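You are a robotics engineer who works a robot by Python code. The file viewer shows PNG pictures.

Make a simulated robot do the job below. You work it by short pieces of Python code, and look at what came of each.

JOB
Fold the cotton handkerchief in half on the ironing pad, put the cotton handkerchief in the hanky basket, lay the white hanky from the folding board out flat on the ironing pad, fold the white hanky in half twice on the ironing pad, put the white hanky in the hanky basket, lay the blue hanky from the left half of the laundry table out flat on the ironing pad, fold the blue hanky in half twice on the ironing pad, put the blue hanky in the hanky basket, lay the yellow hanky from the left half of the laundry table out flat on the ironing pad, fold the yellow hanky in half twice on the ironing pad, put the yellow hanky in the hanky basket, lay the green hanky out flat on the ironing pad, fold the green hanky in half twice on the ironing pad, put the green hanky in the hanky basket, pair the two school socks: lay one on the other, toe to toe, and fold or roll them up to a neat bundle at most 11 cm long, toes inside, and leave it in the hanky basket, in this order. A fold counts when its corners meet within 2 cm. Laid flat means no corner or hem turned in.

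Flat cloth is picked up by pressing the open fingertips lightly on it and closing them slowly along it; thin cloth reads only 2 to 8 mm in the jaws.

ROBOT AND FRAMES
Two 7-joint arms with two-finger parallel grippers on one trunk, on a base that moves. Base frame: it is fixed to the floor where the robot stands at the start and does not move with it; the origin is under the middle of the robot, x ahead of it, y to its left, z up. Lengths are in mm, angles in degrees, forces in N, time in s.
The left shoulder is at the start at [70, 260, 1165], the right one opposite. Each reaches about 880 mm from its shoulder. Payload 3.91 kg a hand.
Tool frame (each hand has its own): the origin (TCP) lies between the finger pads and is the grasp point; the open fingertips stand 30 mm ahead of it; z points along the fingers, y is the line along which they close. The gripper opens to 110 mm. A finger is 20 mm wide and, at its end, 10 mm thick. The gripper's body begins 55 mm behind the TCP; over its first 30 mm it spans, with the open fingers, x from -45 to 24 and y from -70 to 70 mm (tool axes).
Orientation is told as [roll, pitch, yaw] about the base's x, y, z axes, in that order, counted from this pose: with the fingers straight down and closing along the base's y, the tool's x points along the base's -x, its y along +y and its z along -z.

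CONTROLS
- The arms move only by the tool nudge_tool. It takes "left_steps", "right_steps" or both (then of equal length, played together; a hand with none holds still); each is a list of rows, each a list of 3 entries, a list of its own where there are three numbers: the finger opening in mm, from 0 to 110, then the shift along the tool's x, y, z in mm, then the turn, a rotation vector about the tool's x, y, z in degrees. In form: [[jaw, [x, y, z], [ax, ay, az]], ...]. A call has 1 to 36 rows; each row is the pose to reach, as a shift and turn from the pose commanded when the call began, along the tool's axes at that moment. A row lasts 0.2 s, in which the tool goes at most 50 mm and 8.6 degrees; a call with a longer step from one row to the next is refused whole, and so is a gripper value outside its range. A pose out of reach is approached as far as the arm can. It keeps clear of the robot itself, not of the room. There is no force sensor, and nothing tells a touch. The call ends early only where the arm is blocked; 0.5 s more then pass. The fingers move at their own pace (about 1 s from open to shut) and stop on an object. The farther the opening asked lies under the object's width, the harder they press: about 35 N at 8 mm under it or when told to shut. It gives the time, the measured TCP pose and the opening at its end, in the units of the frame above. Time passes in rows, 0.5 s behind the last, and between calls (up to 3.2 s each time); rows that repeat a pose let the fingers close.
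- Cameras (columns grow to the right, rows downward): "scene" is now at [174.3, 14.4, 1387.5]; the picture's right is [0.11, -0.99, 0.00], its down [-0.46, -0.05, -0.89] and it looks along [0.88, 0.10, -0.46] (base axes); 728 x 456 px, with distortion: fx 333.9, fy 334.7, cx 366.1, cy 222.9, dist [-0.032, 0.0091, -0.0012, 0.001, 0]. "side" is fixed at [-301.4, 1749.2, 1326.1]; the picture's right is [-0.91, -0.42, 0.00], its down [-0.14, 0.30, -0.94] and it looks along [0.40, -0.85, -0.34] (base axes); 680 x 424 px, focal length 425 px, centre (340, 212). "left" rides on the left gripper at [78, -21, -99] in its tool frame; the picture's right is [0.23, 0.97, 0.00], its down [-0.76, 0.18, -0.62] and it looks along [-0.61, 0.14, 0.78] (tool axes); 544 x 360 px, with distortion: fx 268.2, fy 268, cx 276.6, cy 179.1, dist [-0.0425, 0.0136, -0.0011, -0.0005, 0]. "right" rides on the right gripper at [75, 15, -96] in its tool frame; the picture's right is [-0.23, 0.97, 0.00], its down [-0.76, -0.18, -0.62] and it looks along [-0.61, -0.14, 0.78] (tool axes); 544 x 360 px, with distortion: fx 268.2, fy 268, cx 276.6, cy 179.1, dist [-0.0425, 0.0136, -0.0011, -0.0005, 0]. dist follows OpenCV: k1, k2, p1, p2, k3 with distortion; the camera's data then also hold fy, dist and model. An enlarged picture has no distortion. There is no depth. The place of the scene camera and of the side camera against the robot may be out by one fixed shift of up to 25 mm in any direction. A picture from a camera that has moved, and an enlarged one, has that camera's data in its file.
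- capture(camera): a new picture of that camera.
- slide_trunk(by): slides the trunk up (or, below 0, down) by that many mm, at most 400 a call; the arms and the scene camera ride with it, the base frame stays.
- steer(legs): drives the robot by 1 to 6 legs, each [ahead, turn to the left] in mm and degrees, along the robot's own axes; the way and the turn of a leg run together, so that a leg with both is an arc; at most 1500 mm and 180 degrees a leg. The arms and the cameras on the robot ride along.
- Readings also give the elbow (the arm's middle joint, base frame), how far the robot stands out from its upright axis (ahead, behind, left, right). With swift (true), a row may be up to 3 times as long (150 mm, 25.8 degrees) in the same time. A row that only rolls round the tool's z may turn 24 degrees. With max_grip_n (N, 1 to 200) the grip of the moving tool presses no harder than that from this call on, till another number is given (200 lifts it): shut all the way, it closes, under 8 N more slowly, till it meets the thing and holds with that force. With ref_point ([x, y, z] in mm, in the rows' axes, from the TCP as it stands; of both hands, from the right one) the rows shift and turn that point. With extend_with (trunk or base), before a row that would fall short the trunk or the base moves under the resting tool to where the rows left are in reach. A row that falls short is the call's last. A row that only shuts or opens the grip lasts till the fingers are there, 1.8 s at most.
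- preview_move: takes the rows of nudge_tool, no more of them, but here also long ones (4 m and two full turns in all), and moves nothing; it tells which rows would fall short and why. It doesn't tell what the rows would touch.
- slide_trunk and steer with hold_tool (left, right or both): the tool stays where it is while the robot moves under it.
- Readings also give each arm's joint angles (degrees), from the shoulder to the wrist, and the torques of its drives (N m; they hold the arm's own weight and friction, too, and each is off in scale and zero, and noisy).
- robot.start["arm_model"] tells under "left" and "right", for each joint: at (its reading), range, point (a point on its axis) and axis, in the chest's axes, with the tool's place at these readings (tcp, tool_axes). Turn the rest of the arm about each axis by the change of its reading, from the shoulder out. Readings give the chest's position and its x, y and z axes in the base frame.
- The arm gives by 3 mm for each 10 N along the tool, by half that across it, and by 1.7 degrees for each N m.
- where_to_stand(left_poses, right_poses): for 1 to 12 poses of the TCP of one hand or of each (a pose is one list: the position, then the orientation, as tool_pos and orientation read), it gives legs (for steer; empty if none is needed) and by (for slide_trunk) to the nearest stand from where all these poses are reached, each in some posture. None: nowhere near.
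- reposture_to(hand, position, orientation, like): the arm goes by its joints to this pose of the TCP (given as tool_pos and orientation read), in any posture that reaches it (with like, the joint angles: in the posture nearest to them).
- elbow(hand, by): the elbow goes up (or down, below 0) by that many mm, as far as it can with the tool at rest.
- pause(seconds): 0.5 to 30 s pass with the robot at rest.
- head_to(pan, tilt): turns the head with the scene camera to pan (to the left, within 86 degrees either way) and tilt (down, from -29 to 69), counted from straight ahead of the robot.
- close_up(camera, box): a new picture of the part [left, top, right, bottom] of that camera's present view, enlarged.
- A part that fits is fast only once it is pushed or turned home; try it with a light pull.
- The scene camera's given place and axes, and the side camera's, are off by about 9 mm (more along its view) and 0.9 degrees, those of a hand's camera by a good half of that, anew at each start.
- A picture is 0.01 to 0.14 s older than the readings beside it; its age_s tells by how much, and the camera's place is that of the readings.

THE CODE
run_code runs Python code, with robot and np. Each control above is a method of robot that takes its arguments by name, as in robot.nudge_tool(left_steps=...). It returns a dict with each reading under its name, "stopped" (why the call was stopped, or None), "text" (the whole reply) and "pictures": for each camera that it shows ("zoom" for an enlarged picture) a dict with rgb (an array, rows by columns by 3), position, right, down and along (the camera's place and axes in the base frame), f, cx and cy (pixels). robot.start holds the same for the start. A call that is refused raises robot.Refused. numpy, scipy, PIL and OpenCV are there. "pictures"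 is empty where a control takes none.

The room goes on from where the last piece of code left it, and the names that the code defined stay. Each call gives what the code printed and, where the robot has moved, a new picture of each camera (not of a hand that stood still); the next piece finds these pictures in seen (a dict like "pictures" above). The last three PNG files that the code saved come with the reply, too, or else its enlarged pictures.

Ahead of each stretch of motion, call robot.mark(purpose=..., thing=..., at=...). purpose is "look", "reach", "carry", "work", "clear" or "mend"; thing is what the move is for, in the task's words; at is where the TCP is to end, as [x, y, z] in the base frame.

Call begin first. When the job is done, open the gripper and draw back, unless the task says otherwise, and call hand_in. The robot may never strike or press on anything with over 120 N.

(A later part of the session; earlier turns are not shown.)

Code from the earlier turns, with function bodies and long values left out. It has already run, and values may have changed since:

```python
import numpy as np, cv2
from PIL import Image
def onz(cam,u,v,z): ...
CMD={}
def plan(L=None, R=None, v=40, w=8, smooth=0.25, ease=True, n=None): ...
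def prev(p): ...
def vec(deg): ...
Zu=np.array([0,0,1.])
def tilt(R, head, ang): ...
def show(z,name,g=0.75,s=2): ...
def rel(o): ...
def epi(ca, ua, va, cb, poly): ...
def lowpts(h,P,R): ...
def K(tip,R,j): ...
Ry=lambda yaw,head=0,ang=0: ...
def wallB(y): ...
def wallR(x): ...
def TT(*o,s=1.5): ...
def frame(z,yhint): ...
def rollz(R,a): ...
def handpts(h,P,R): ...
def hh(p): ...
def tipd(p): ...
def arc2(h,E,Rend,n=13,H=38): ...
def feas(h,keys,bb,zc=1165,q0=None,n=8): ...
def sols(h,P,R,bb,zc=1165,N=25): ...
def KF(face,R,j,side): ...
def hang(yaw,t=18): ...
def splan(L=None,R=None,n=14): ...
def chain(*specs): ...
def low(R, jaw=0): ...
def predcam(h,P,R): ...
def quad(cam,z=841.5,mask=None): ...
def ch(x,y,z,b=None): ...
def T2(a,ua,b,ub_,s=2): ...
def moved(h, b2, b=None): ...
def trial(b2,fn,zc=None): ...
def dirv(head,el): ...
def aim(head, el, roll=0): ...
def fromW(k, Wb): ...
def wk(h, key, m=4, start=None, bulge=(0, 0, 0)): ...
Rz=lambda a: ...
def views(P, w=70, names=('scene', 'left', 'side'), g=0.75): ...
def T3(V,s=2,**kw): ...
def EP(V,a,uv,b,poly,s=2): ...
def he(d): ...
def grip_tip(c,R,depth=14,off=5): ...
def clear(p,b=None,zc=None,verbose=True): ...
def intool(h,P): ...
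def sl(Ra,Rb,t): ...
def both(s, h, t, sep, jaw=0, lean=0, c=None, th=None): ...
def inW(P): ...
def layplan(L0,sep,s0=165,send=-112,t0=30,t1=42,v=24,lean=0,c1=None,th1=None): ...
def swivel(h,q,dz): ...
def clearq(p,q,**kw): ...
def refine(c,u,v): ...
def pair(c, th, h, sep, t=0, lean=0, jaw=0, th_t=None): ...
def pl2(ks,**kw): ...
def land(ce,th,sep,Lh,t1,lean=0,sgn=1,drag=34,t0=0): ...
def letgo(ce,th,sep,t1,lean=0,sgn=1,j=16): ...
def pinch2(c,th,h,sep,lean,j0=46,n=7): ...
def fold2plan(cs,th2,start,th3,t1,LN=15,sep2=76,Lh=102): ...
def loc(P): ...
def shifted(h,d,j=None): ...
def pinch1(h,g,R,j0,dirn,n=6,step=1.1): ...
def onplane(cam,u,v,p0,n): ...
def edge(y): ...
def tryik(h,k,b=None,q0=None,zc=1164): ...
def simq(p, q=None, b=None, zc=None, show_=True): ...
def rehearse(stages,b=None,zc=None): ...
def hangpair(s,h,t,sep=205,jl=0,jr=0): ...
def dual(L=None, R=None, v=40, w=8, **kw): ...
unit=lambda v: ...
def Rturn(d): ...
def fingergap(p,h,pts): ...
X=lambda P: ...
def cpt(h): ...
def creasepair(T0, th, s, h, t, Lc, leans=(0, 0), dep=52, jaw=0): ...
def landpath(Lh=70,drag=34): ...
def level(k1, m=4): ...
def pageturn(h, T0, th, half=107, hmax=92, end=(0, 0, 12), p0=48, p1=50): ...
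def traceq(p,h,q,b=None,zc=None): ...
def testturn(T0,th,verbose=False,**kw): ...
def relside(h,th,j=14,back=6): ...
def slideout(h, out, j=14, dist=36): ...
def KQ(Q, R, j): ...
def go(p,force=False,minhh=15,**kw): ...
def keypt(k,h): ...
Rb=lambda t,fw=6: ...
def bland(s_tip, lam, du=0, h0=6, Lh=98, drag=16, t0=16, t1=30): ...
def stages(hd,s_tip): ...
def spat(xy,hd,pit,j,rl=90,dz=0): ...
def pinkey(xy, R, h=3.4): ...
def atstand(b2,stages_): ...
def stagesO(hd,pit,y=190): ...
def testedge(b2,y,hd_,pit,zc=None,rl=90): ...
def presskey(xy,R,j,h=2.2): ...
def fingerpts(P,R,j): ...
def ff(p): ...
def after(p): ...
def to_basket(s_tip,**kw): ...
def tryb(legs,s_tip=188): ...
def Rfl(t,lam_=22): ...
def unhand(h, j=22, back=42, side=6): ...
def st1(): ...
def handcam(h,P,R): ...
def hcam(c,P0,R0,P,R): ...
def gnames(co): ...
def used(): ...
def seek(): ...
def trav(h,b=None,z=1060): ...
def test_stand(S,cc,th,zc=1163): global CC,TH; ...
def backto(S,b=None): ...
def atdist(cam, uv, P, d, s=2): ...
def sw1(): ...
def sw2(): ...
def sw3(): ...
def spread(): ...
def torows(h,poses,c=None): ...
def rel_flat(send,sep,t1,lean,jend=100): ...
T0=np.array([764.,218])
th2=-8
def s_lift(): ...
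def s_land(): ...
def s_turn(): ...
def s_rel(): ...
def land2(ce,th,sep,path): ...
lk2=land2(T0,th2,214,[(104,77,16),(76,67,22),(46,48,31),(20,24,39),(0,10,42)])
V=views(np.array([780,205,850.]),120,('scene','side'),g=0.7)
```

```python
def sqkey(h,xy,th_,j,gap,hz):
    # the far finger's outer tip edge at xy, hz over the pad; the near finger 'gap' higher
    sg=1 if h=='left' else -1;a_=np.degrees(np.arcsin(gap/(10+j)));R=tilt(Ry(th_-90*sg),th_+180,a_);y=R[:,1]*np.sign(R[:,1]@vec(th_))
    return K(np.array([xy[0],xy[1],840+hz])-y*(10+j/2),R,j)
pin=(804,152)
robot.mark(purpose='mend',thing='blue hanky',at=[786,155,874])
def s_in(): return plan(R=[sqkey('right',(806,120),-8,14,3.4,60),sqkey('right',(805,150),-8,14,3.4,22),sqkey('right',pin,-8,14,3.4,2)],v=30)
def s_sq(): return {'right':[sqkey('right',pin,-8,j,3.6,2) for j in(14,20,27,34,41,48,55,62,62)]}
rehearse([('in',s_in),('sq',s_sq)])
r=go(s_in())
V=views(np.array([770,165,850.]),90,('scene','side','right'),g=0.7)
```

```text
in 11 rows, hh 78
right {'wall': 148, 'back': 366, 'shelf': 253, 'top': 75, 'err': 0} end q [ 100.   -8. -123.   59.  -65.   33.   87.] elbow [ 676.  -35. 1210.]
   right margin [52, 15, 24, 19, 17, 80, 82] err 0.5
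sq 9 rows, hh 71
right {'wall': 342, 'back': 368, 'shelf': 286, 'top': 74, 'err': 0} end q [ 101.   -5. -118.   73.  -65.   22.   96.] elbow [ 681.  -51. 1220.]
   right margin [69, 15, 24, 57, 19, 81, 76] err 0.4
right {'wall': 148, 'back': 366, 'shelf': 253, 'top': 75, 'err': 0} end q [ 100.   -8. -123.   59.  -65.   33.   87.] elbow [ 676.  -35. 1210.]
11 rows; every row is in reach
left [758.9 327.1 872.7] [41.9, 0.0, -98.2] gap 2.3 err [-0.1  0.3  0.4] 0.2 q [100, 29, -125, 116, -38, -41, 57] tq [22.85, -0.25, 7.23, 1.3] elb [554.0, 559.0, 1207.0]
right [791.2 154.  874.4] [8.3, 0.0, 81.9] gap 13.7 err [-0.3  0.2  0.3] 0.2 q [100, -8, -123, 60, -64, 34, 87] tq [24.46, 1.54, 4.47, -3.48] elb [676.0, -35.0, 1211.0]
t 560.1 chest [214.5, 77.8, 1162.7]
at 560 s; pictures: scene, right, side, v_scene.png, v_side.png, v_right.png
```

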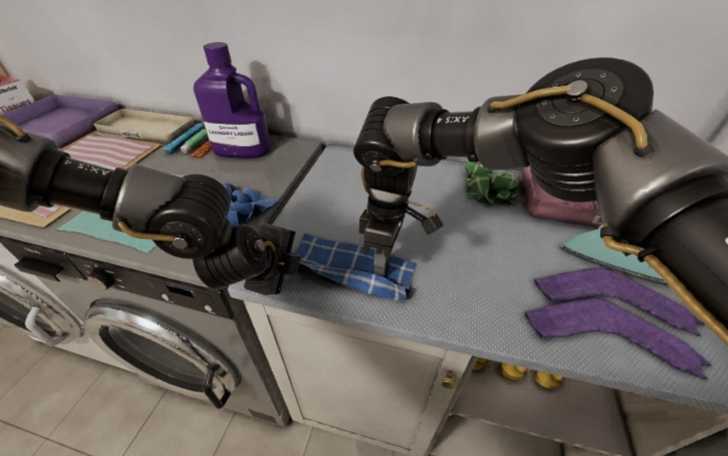

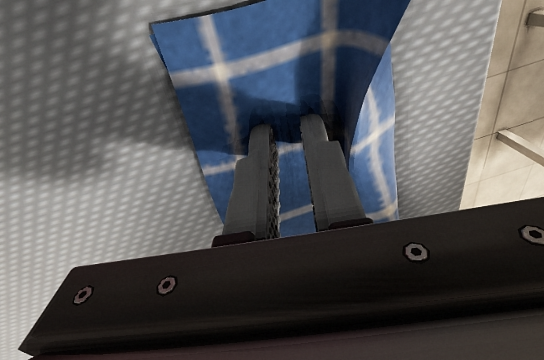

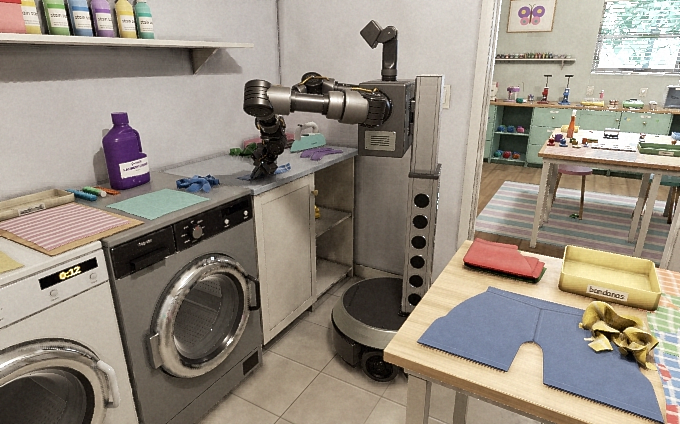

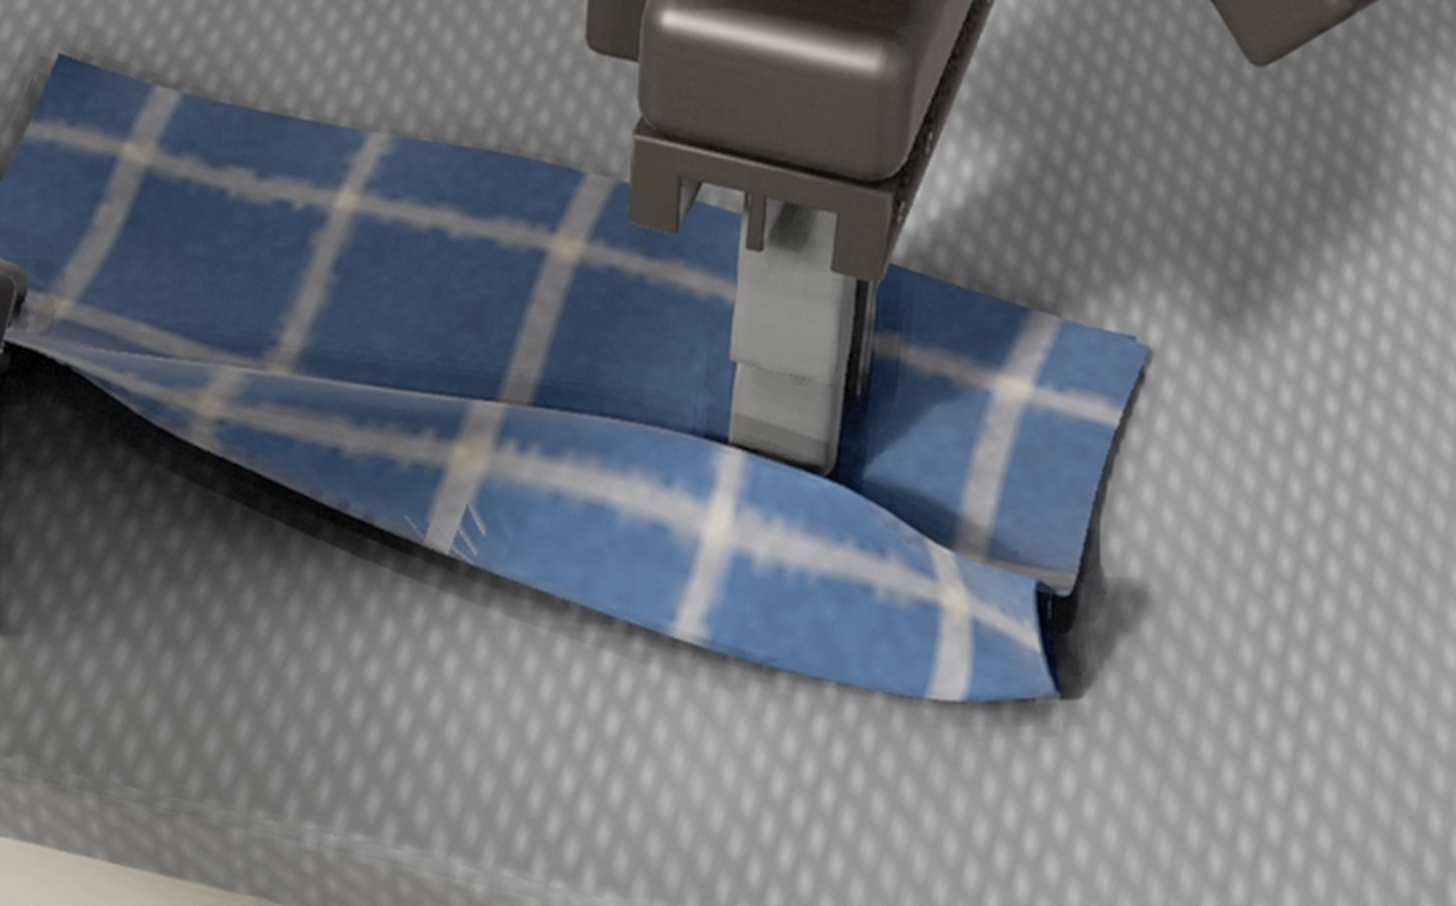

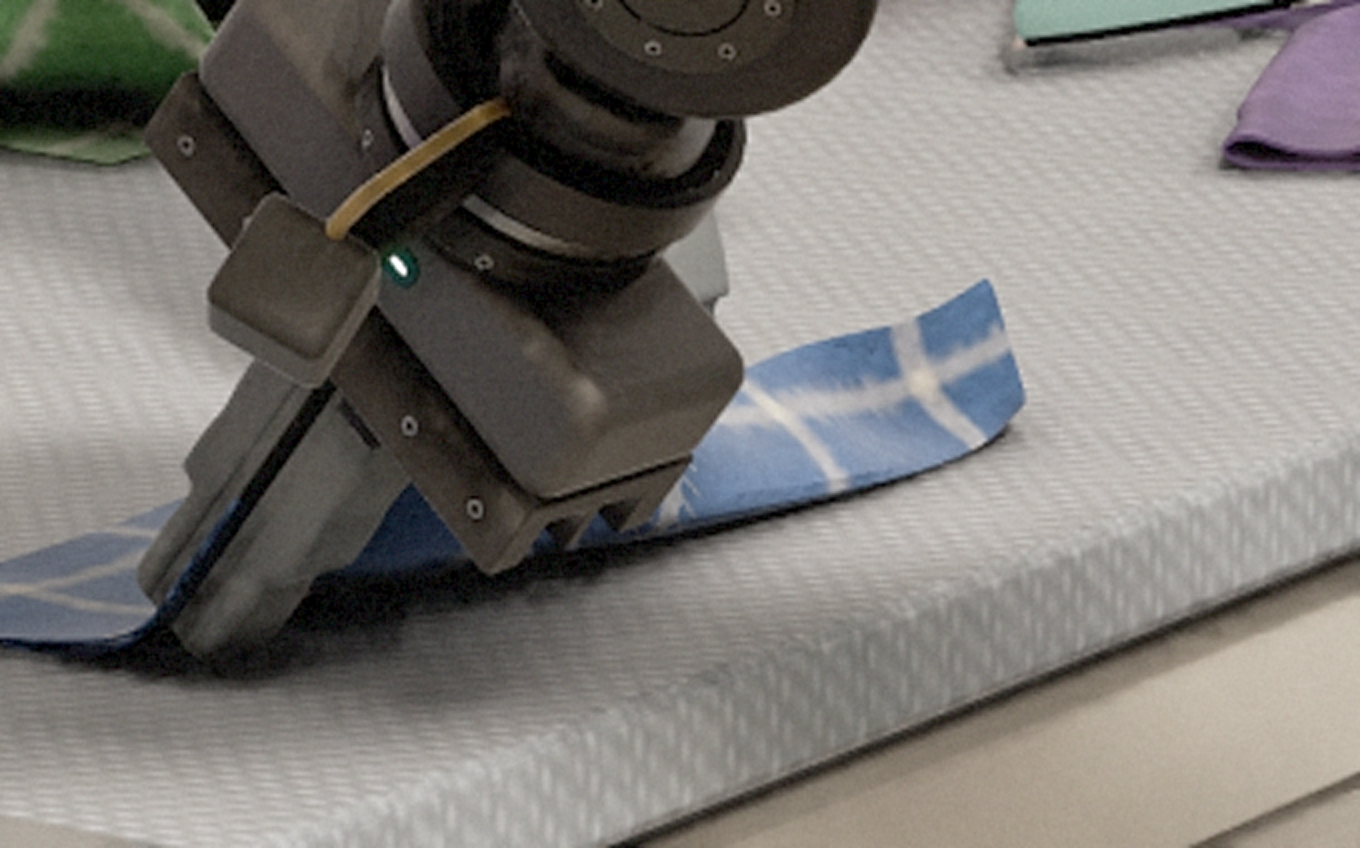

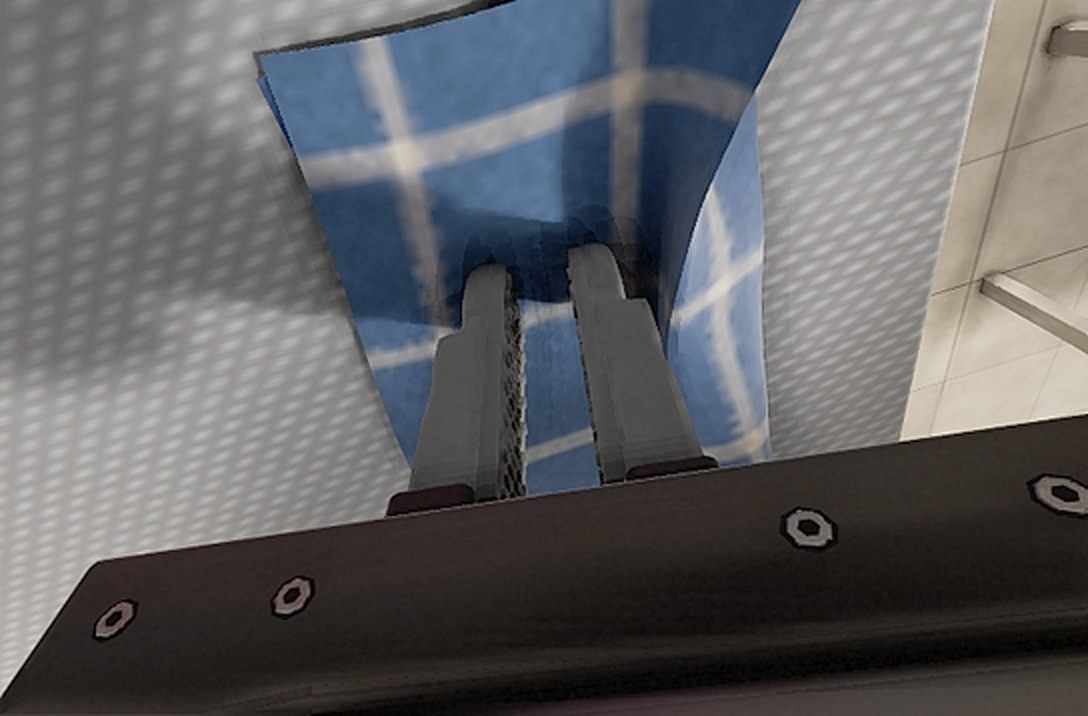

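```python
def s_sq(): return {'right':[sqkey('right',pin,-8,j,3.4,1.0) for j in(14,20,27,34,41,48,55,62,62)]}
r=go(s_sq())
V=views(np.array([770,185,850.]),110,('scene','side','right'),g=0.7)
```

```text
right {'wall': 342, 'back': 369, 'shelf': 288, 'top': 74, 'err': 0} end q [ 101.   -5. -119.   73.  -64.   22.   96.] elbow [ 680.  -51. 1220.]
9 rows; every row is in reach
left [758.9 327.3 872.4] [41.9, 0.0, -98.2] gap 2.3 err [-0.1  0.5  0.1] 0.2 q [100, 29, -125, 116, -38, -41, 57] tq [23.24, -0.42, 7.2, 0.5] elb [554.0, 559.0, 1206.0]
right [765.1 157.7 874. ] [2.8, 0.3, 81.9] gap 61.7 err [0.3 0.2 1.1] 0.3 q [101, -5, -118, 72, -65, 22, 96] tq [22.34, 0.77, 5.12, -3.39] elb [680.0, -50.0, 1220.0]
t 562.6 chest [214.4, 78.0, 1162.6]
at 563 s; pictures: scene, right, side, v_scene.png, v_side.png, v_right.png
```

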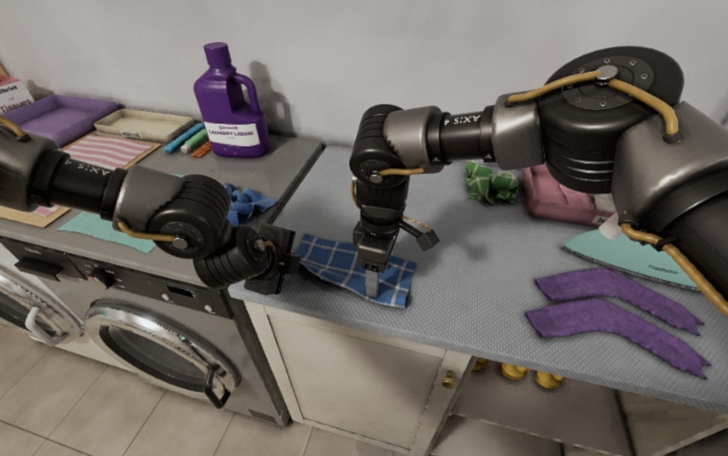

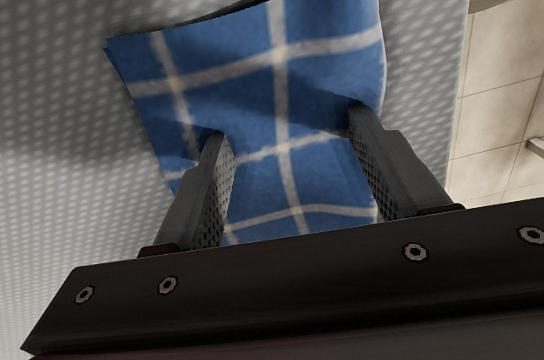

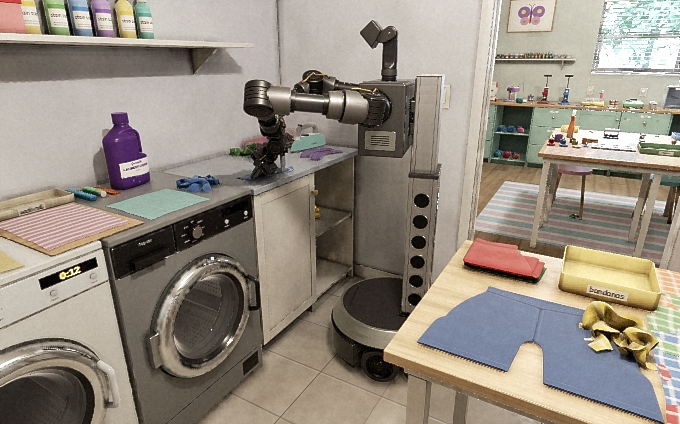

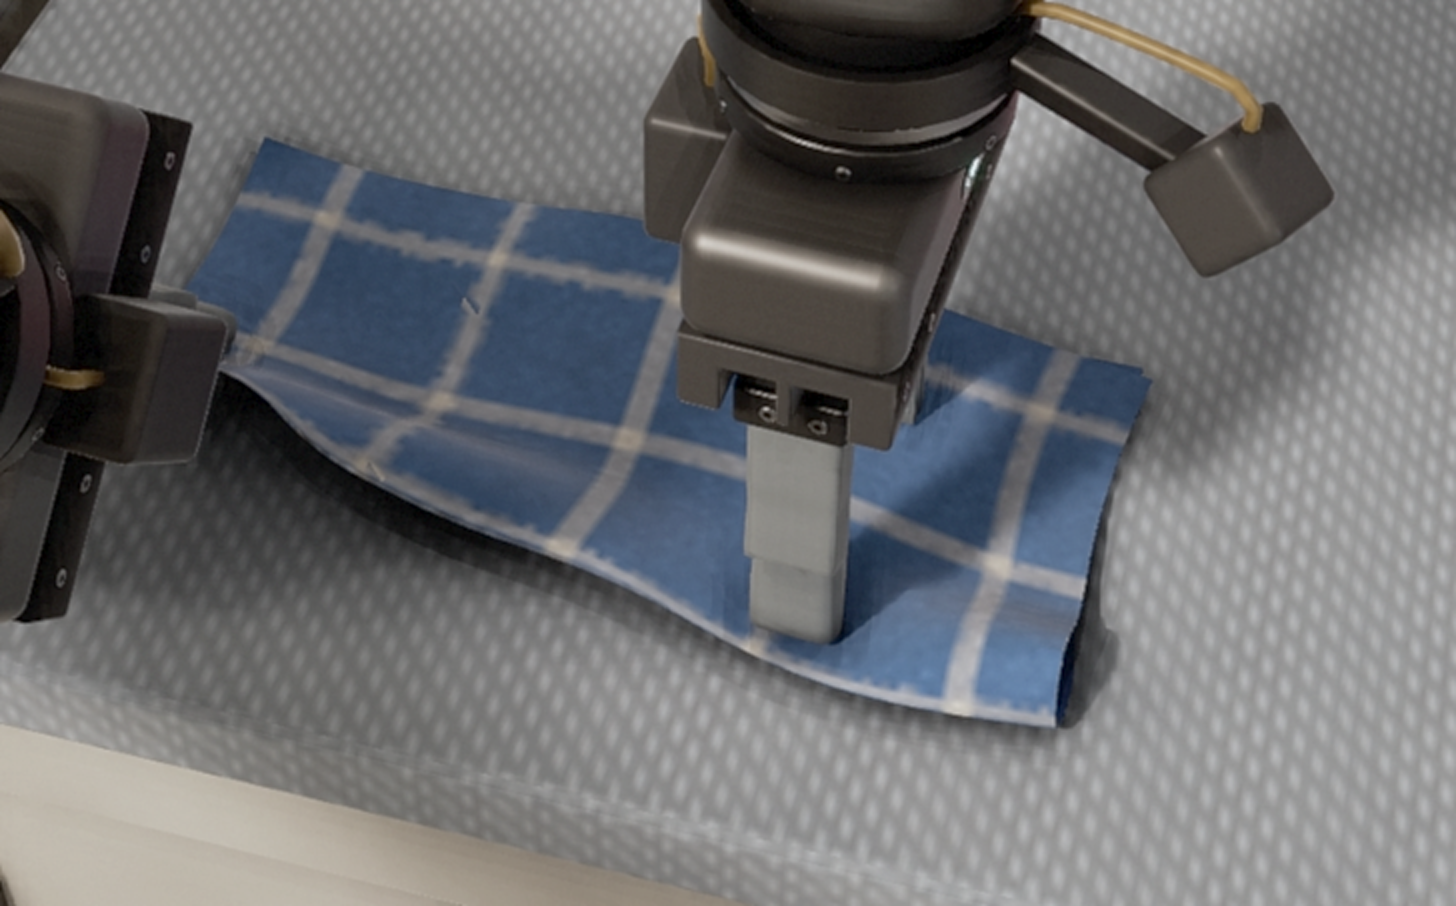

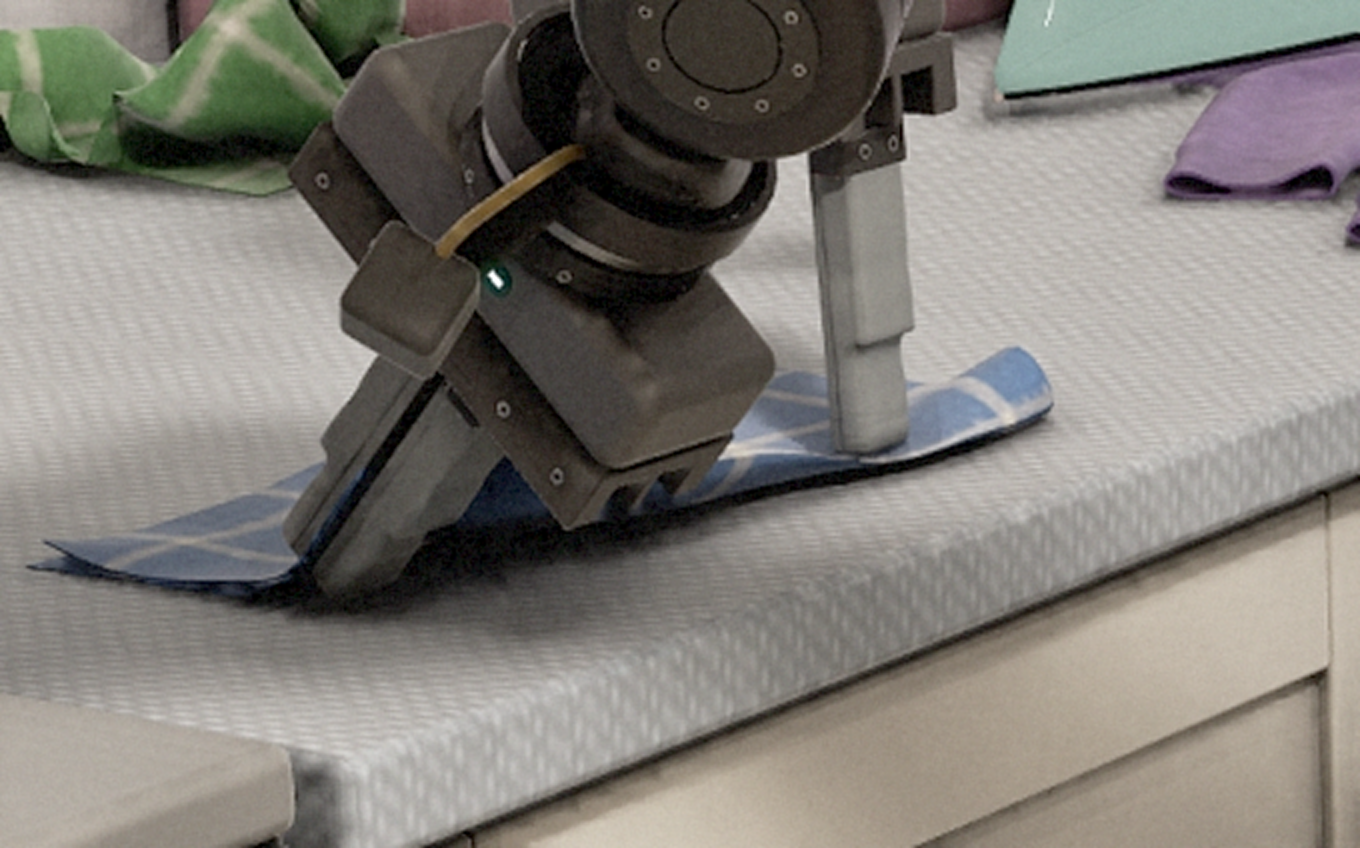

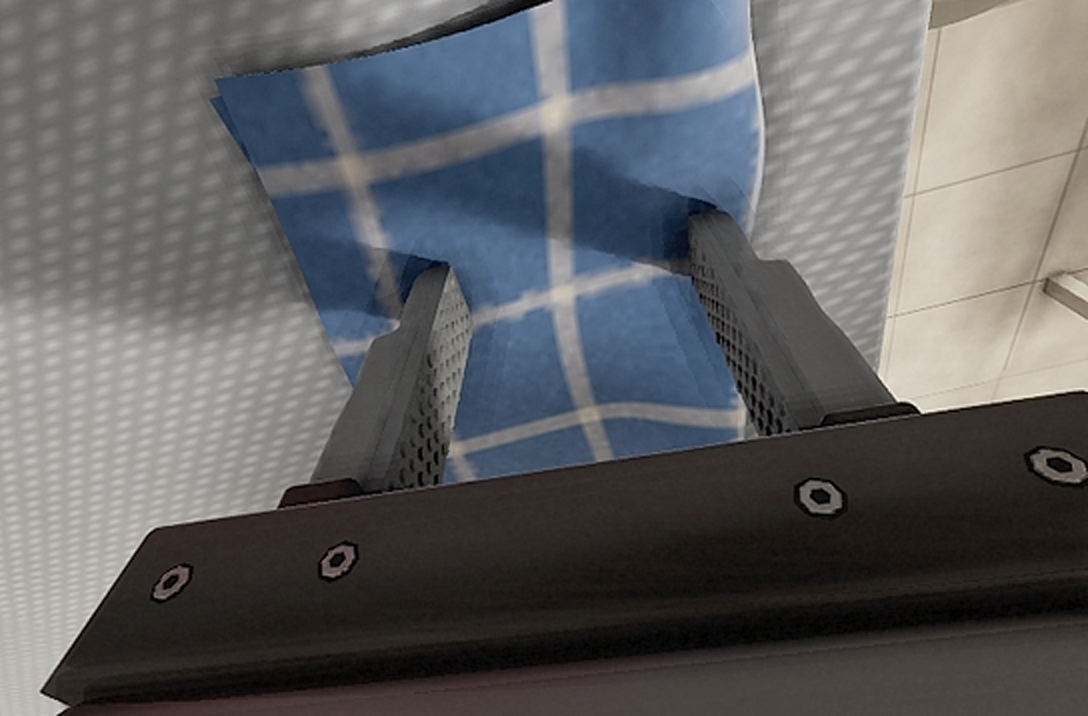

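```python
def pageturn(h,T0,th,half=107,hmax=92,pits=(34,21,15,22)):
    sg=1 if h=='left' else -1;u=vec(th);v=vec(th+90)*sg;c=np.array([T0[0],T0[1],840.]);ks=[]
    for (y,z,rl),pit in zip([(0.9,0.42,68),(0.55,0.82,38),(0,1,0),(-0.5,0.82,-38)],pits):
        ks.append(K(c+v*y*half+Zu*z*hmax,aim(th,-pit,-sg*rl),0))
    return ks
P_,R_=CMD['right']
def s_away(): return plan(R=[(P_+Zu*25,R_,62),K((775,70,915),aim(5,-75,90),45),K((790,-70,945),aim(18,-58,90),30)],v=38)
def s_turn(): return plan(L=pageturn('left',T0,th2,half=107,hmax=90),v=24,w=8)
rehearse([('away',s_away),('turn',s_turn)])
robot.mark(purpose='clear',thing='blue hanky',at=[775,-75,970])
r=go(s_away())
V=views(np.array([780,205,850.]),120,('scene',),g=0.7);Image.open('v_scene.png').save('a.png')
robot.mark(purpose='work',thing='blue hanky',at=[728,118,873])
r=go(s_turn())
V=views(np.array([785,150,865.]),110,('scene','side'),g=0.7)
```

```text
away 9 rows, hh 73
right {'wall': 125, 'back': 406, 'shelf': 276, 'top': 100, 'err': 0} end q [ 118.   37. -123.  128.  -58.  -22.   76.] elbow [ 639. -331. 1298.]
   right margin [52, 18, 24, 16, 18, 92, 75] err 0.4
turn 19 rows, hh 165
left {'wall': 634, 'back': 491, 'shelf': 407, 'top': 23, 'err': 15} end q [  92.    7. -139.  123.   48.  -89. -132.] elbow [ 613.  432. 1154.]
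   left margin [69, 27, 0, 18, 0, 26, 0] err 15.5
right {'wall': 125, 'back': 406, 'shelf': 276, 'top': 100, 'err': 0} end q [ 118.   37. -123.  128.  -58.  -22.   76.] elbow [ 639. -331. 1298.]
9 rows; every row is in reach
left [759.  327.4 872.3] [41.8, 0.0, -98.2] gap 2.3 err [-0.   0.6  0. ] 0.3 q [100, 29, -125, 116, -38, -42, 57] tq [22.4, -1.11, 7.65, 0.2] elb [554.0, 560.0, 1207.0]
right [774.7 -74.7 970.8] [-31.9, 0.2, 108.0] gap 29.5 err [-0.2  0.2  0.4] 0.2 q [119, 37, -123, 128, -58, -22, 76] tq [18.33, -3.69, 5.95, -2.37] elb [639.0, -329.0, 1300.0]
t 564.9 chest [214.6, 78.1, 1163.2]
left {'wall': 634, 'back': 491, 'shelf': 407, 'top': 23, 'err': 16} end q [  92.    7. -139.  123.   47.  -89. -131.] elbow [ 613.  432. 1154.]
19 rows; left hand would fall short: row 13, 14, 15, 16, 17, 18, 19 (row 13: joint 5, 7 at its end (1 is at the shoulder); short by 12.0 mm and 8.0 degrees; another posture of the arm reaches the last pose; with extend_with the robot looks for a place from which the rows are in reach)
Traceback (most recent call last):
  File "code356", line 14, in <module>
    r=go(s_turn())
  File "code243", line 9, in go
    return _go(p,force,**kw)
  File "code51", line 24, in go
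    raise RuntimeError('not played')
RuntimeError: not played
at 565 s; pictures: scene, right, side, v_scene.png, a.png
```

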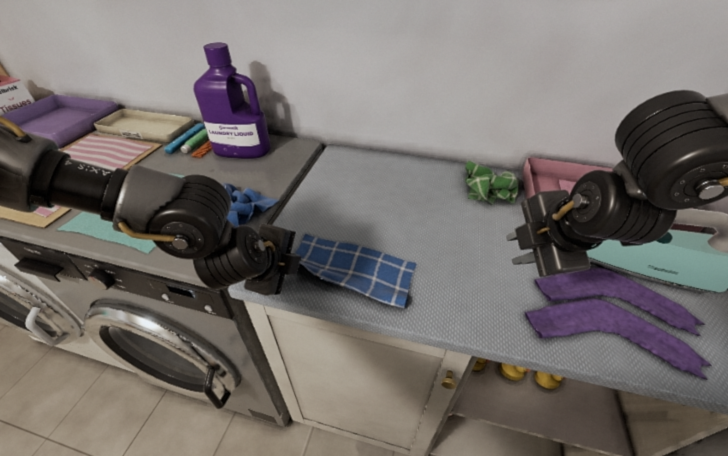

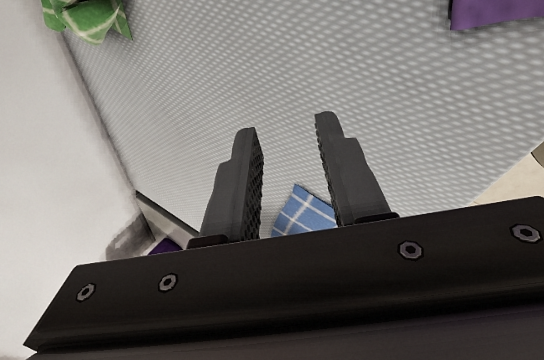

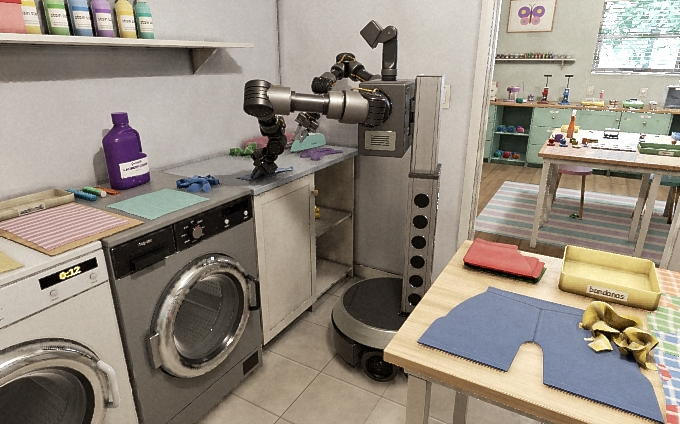

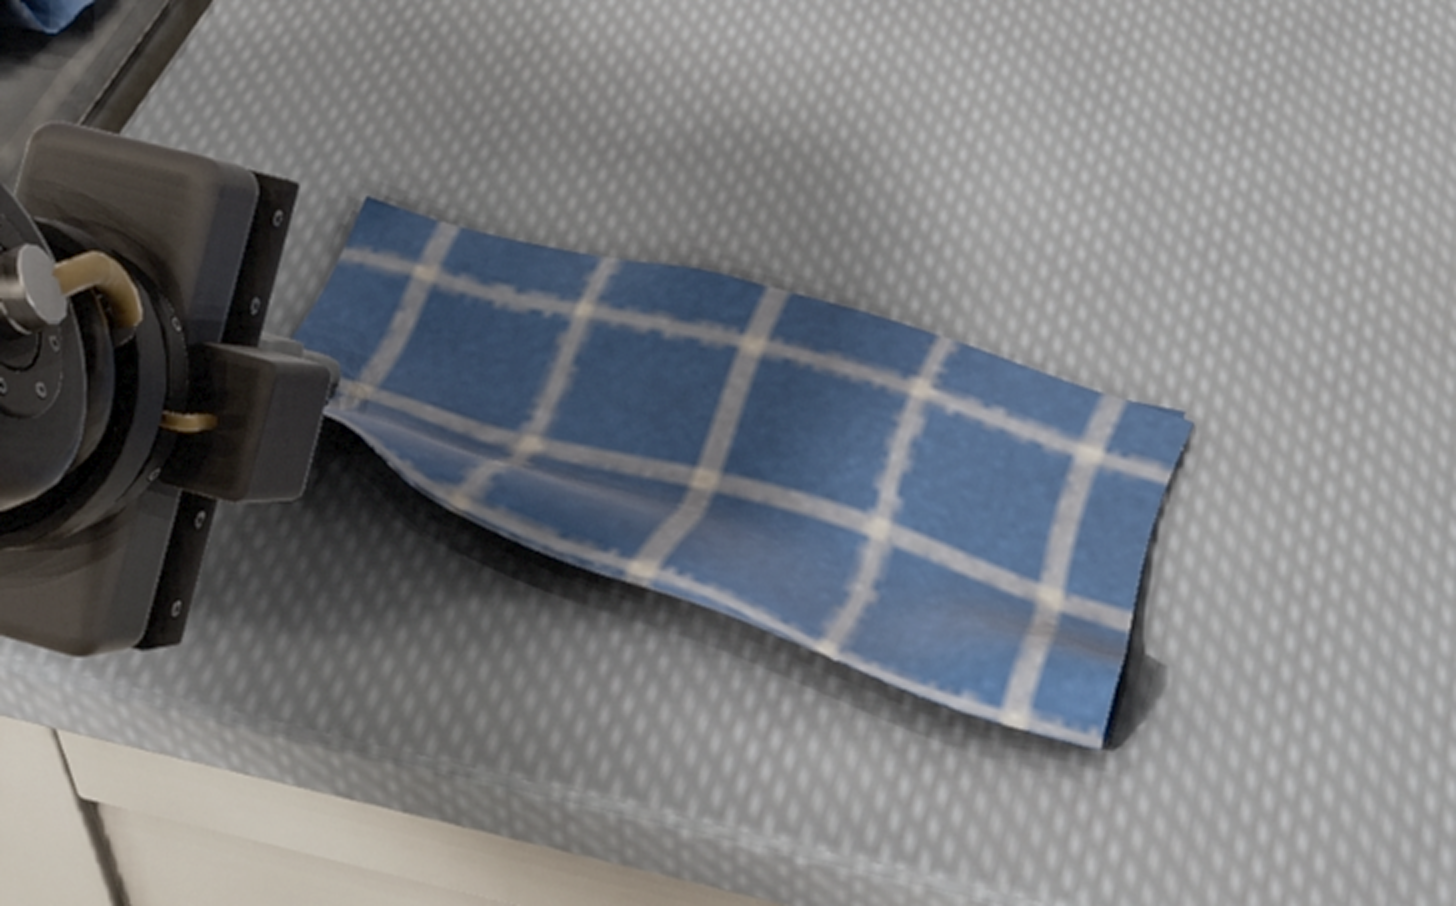

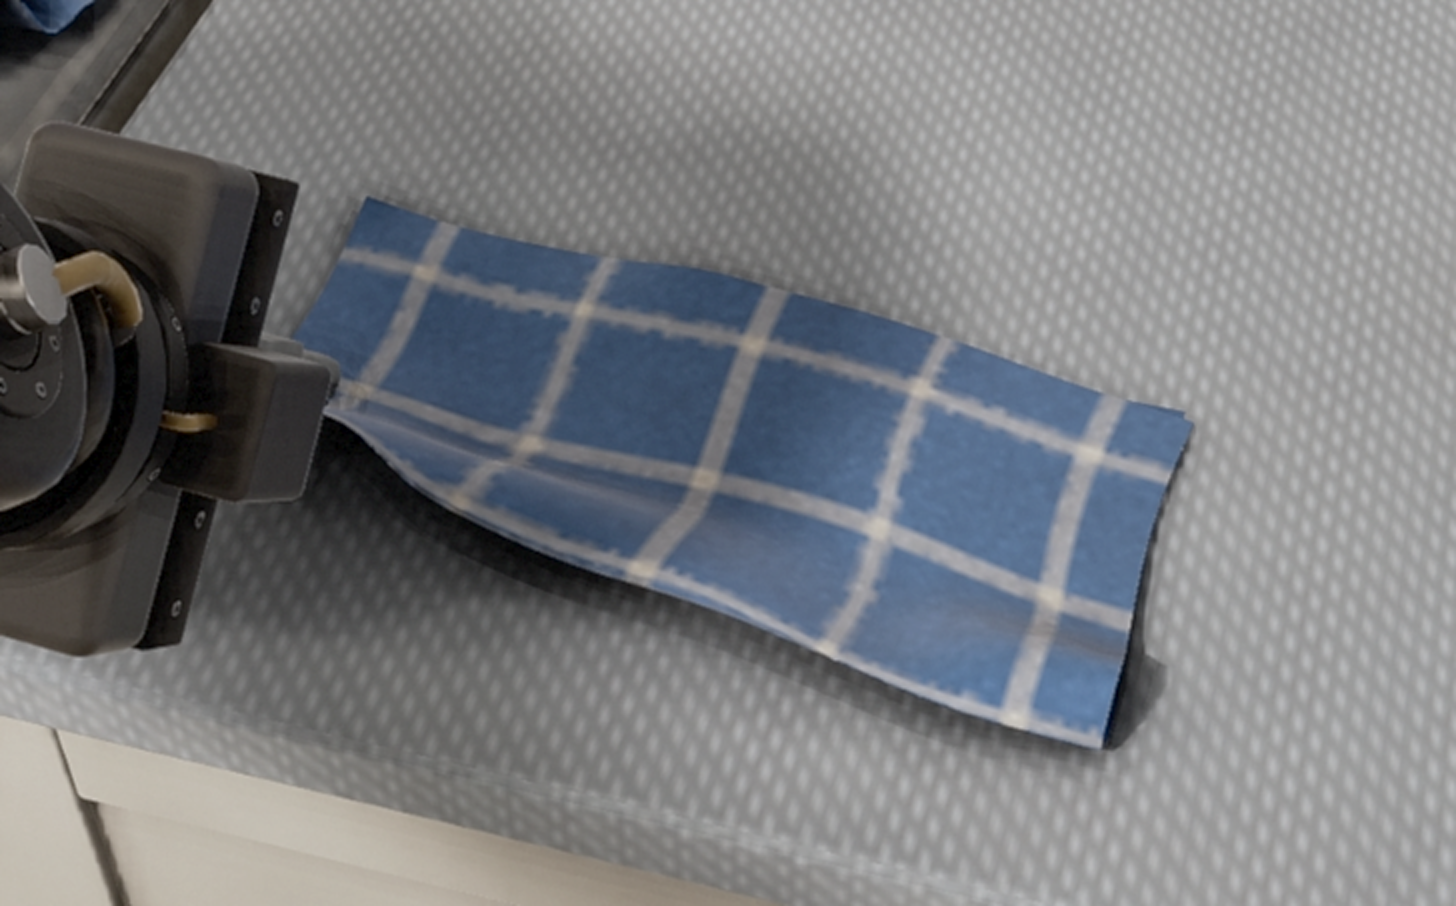

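```python
def finish(tip,th_,h='left',draw=12):
    sg=1 if h=='left' else -1;u=vec(th_);v=vec(th_+90)*sg;t=np.array([tip[0],tip[1],840.])
    return [K(t+u*draw+v*26+Zu*56,aim(th_,-30,sg*64),0),K(t+u*draw*0.6+v*6+Zu*36,aim(th_,-35,sg*84),0),K(t+Zu*15,aim(th_,-41,sg*90),0)]
for pits in[(38,28,24,30),(36,26,22,26),(36,25,20,25)]:
    print(pits)
    def f1(): return plan(L=pageturn('left',T0,th2,half=107,hmax=90,pits=pits),v=24,w=8)
    def f2(): return plan(L=finish((746,115),th2),v=20,w=8)
    rehearse([('turn',f1),('fin',f2)]);prev(chain(f1,f2))
```

```text
(38, 28, 24, 30)
turn 18 rows, hh 158
left {'wall': 615, 'back': 490, 'shelf': 383, 'top': 27, 'err': 0} end q [ 107.  -10. -128.  122.  -76.  -60.   -3.] elbow [ 610.  313. 1254.]
   left margin [63, 13, 15, 17, 0, 43, 119] err 0.5
fin 9 rows, hh 84
left {'wall': 544, 'back': 515, 'shelf': 383, 'top': 28, 'err': 0} end q [ 107.  -17. -132.  112.  -58.  -47.  -67.] elbow [ 605.  269. 1249.]
   left margin [62, 5, 15, 23, 8, 55, 105] err 0.3
27 rows; every row is in reach
(36, 26, 22, 26)
turn 18 rows, hh 161
left {'wall': 634, 'back': 491, 'shelf': 435, 'top': 26, 'err': 0} end q [  43.   10.  -52.  122.  -73.  -90. -102.] elbow [506. 431. 903.]
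   left margin [67, 33, 13, 17, 11, 25, 70] err 0.5
fin 9 rows, hh 84
left {'wall': 544, 'back': 515, 'shelf': 467, 'top': 28, 'err': 1} end q [  28.  -10.  -31.  110.  -84.  -97. -172.] elbow [449. 296. 848.]
   left margin [94, 13, 96, 23, 0, 18, 0] err 1.1
27 rows; every row is in reach
(36, 25, 20, 25)
turn 18 rows, hh 162
left {'wall': 634, 'back': 491, 'shelf': 431, 'top': 26, 'err': 0} end q [  61.   20.  -83.  123.  -26.  -87. -116.] elbow [545. 498. 991.]
   left margin [66, 42, 8, 17, 47, 28, 56] err 0.5
fin 9 rows, hh 84
left {'wall': 544, 'back': 515, 'shelf': 469, 'top': 28, 'err': 1} end q [  28.  -10.  -31.  110.  -84.  -97. -172.] elbow [449. 296. 848.]
   left margin [94, 13, 66, 21, 0, 18, 0] err 1.1
27 rows; every row is in reach
at 565 s; pictures: scene, side
```

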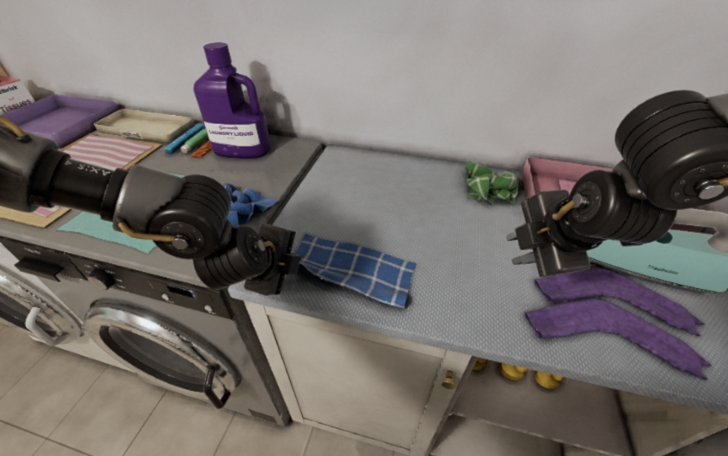

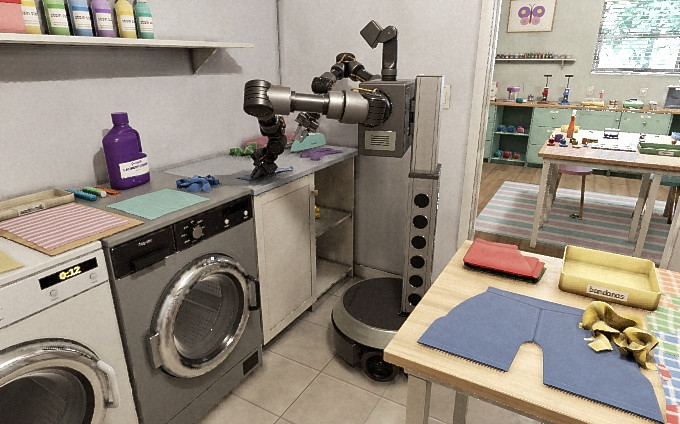

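```python
r=go(plan(L=pageturn('left',T0,th2,half=107,hmax=88,pits=(38,29,26,31)),v=24,w=8))
V=views(np.array([785,150,865.]),110,('scene','side','right'),g=0.7)
```

```text
left {'wall': 617, 'back': 490, 'shelf': 383, 'top': 26, 'err': 0} end q [ 111.  -12. -133.  122.  -69.  -58.   -4.] elbow [ 603.  298. 1273.]
18 rows; every row is in reach
left [730.9 168.6 927.9] [-45.6, 42.3, 115.5] gap 2.4 err [-0.2  0.   0.3] 0.2 q [109, -10, -130, 122, -72, -58, -5] tq [22.03, 3.37, 5.24, -0.3] elb [607.0, 310.0, 1264.0]
right [774.7 -74.7 970.5] [-31.9, 0.2, 107.9] gap 29.5 err [-0.2  0.2  0.1] 0.2 q [119, 37, -123, 128, -58, -22, 76] tq [18.39, -3.1, 6.09, -2.3] elb [640.0, -329.0, 1300.0]
t 568.9 chest [214.7, 77.7, 1163.1]
at 569 s; pictures: scene, left, side, v_scene.png, v_side.png, v_right.png
```

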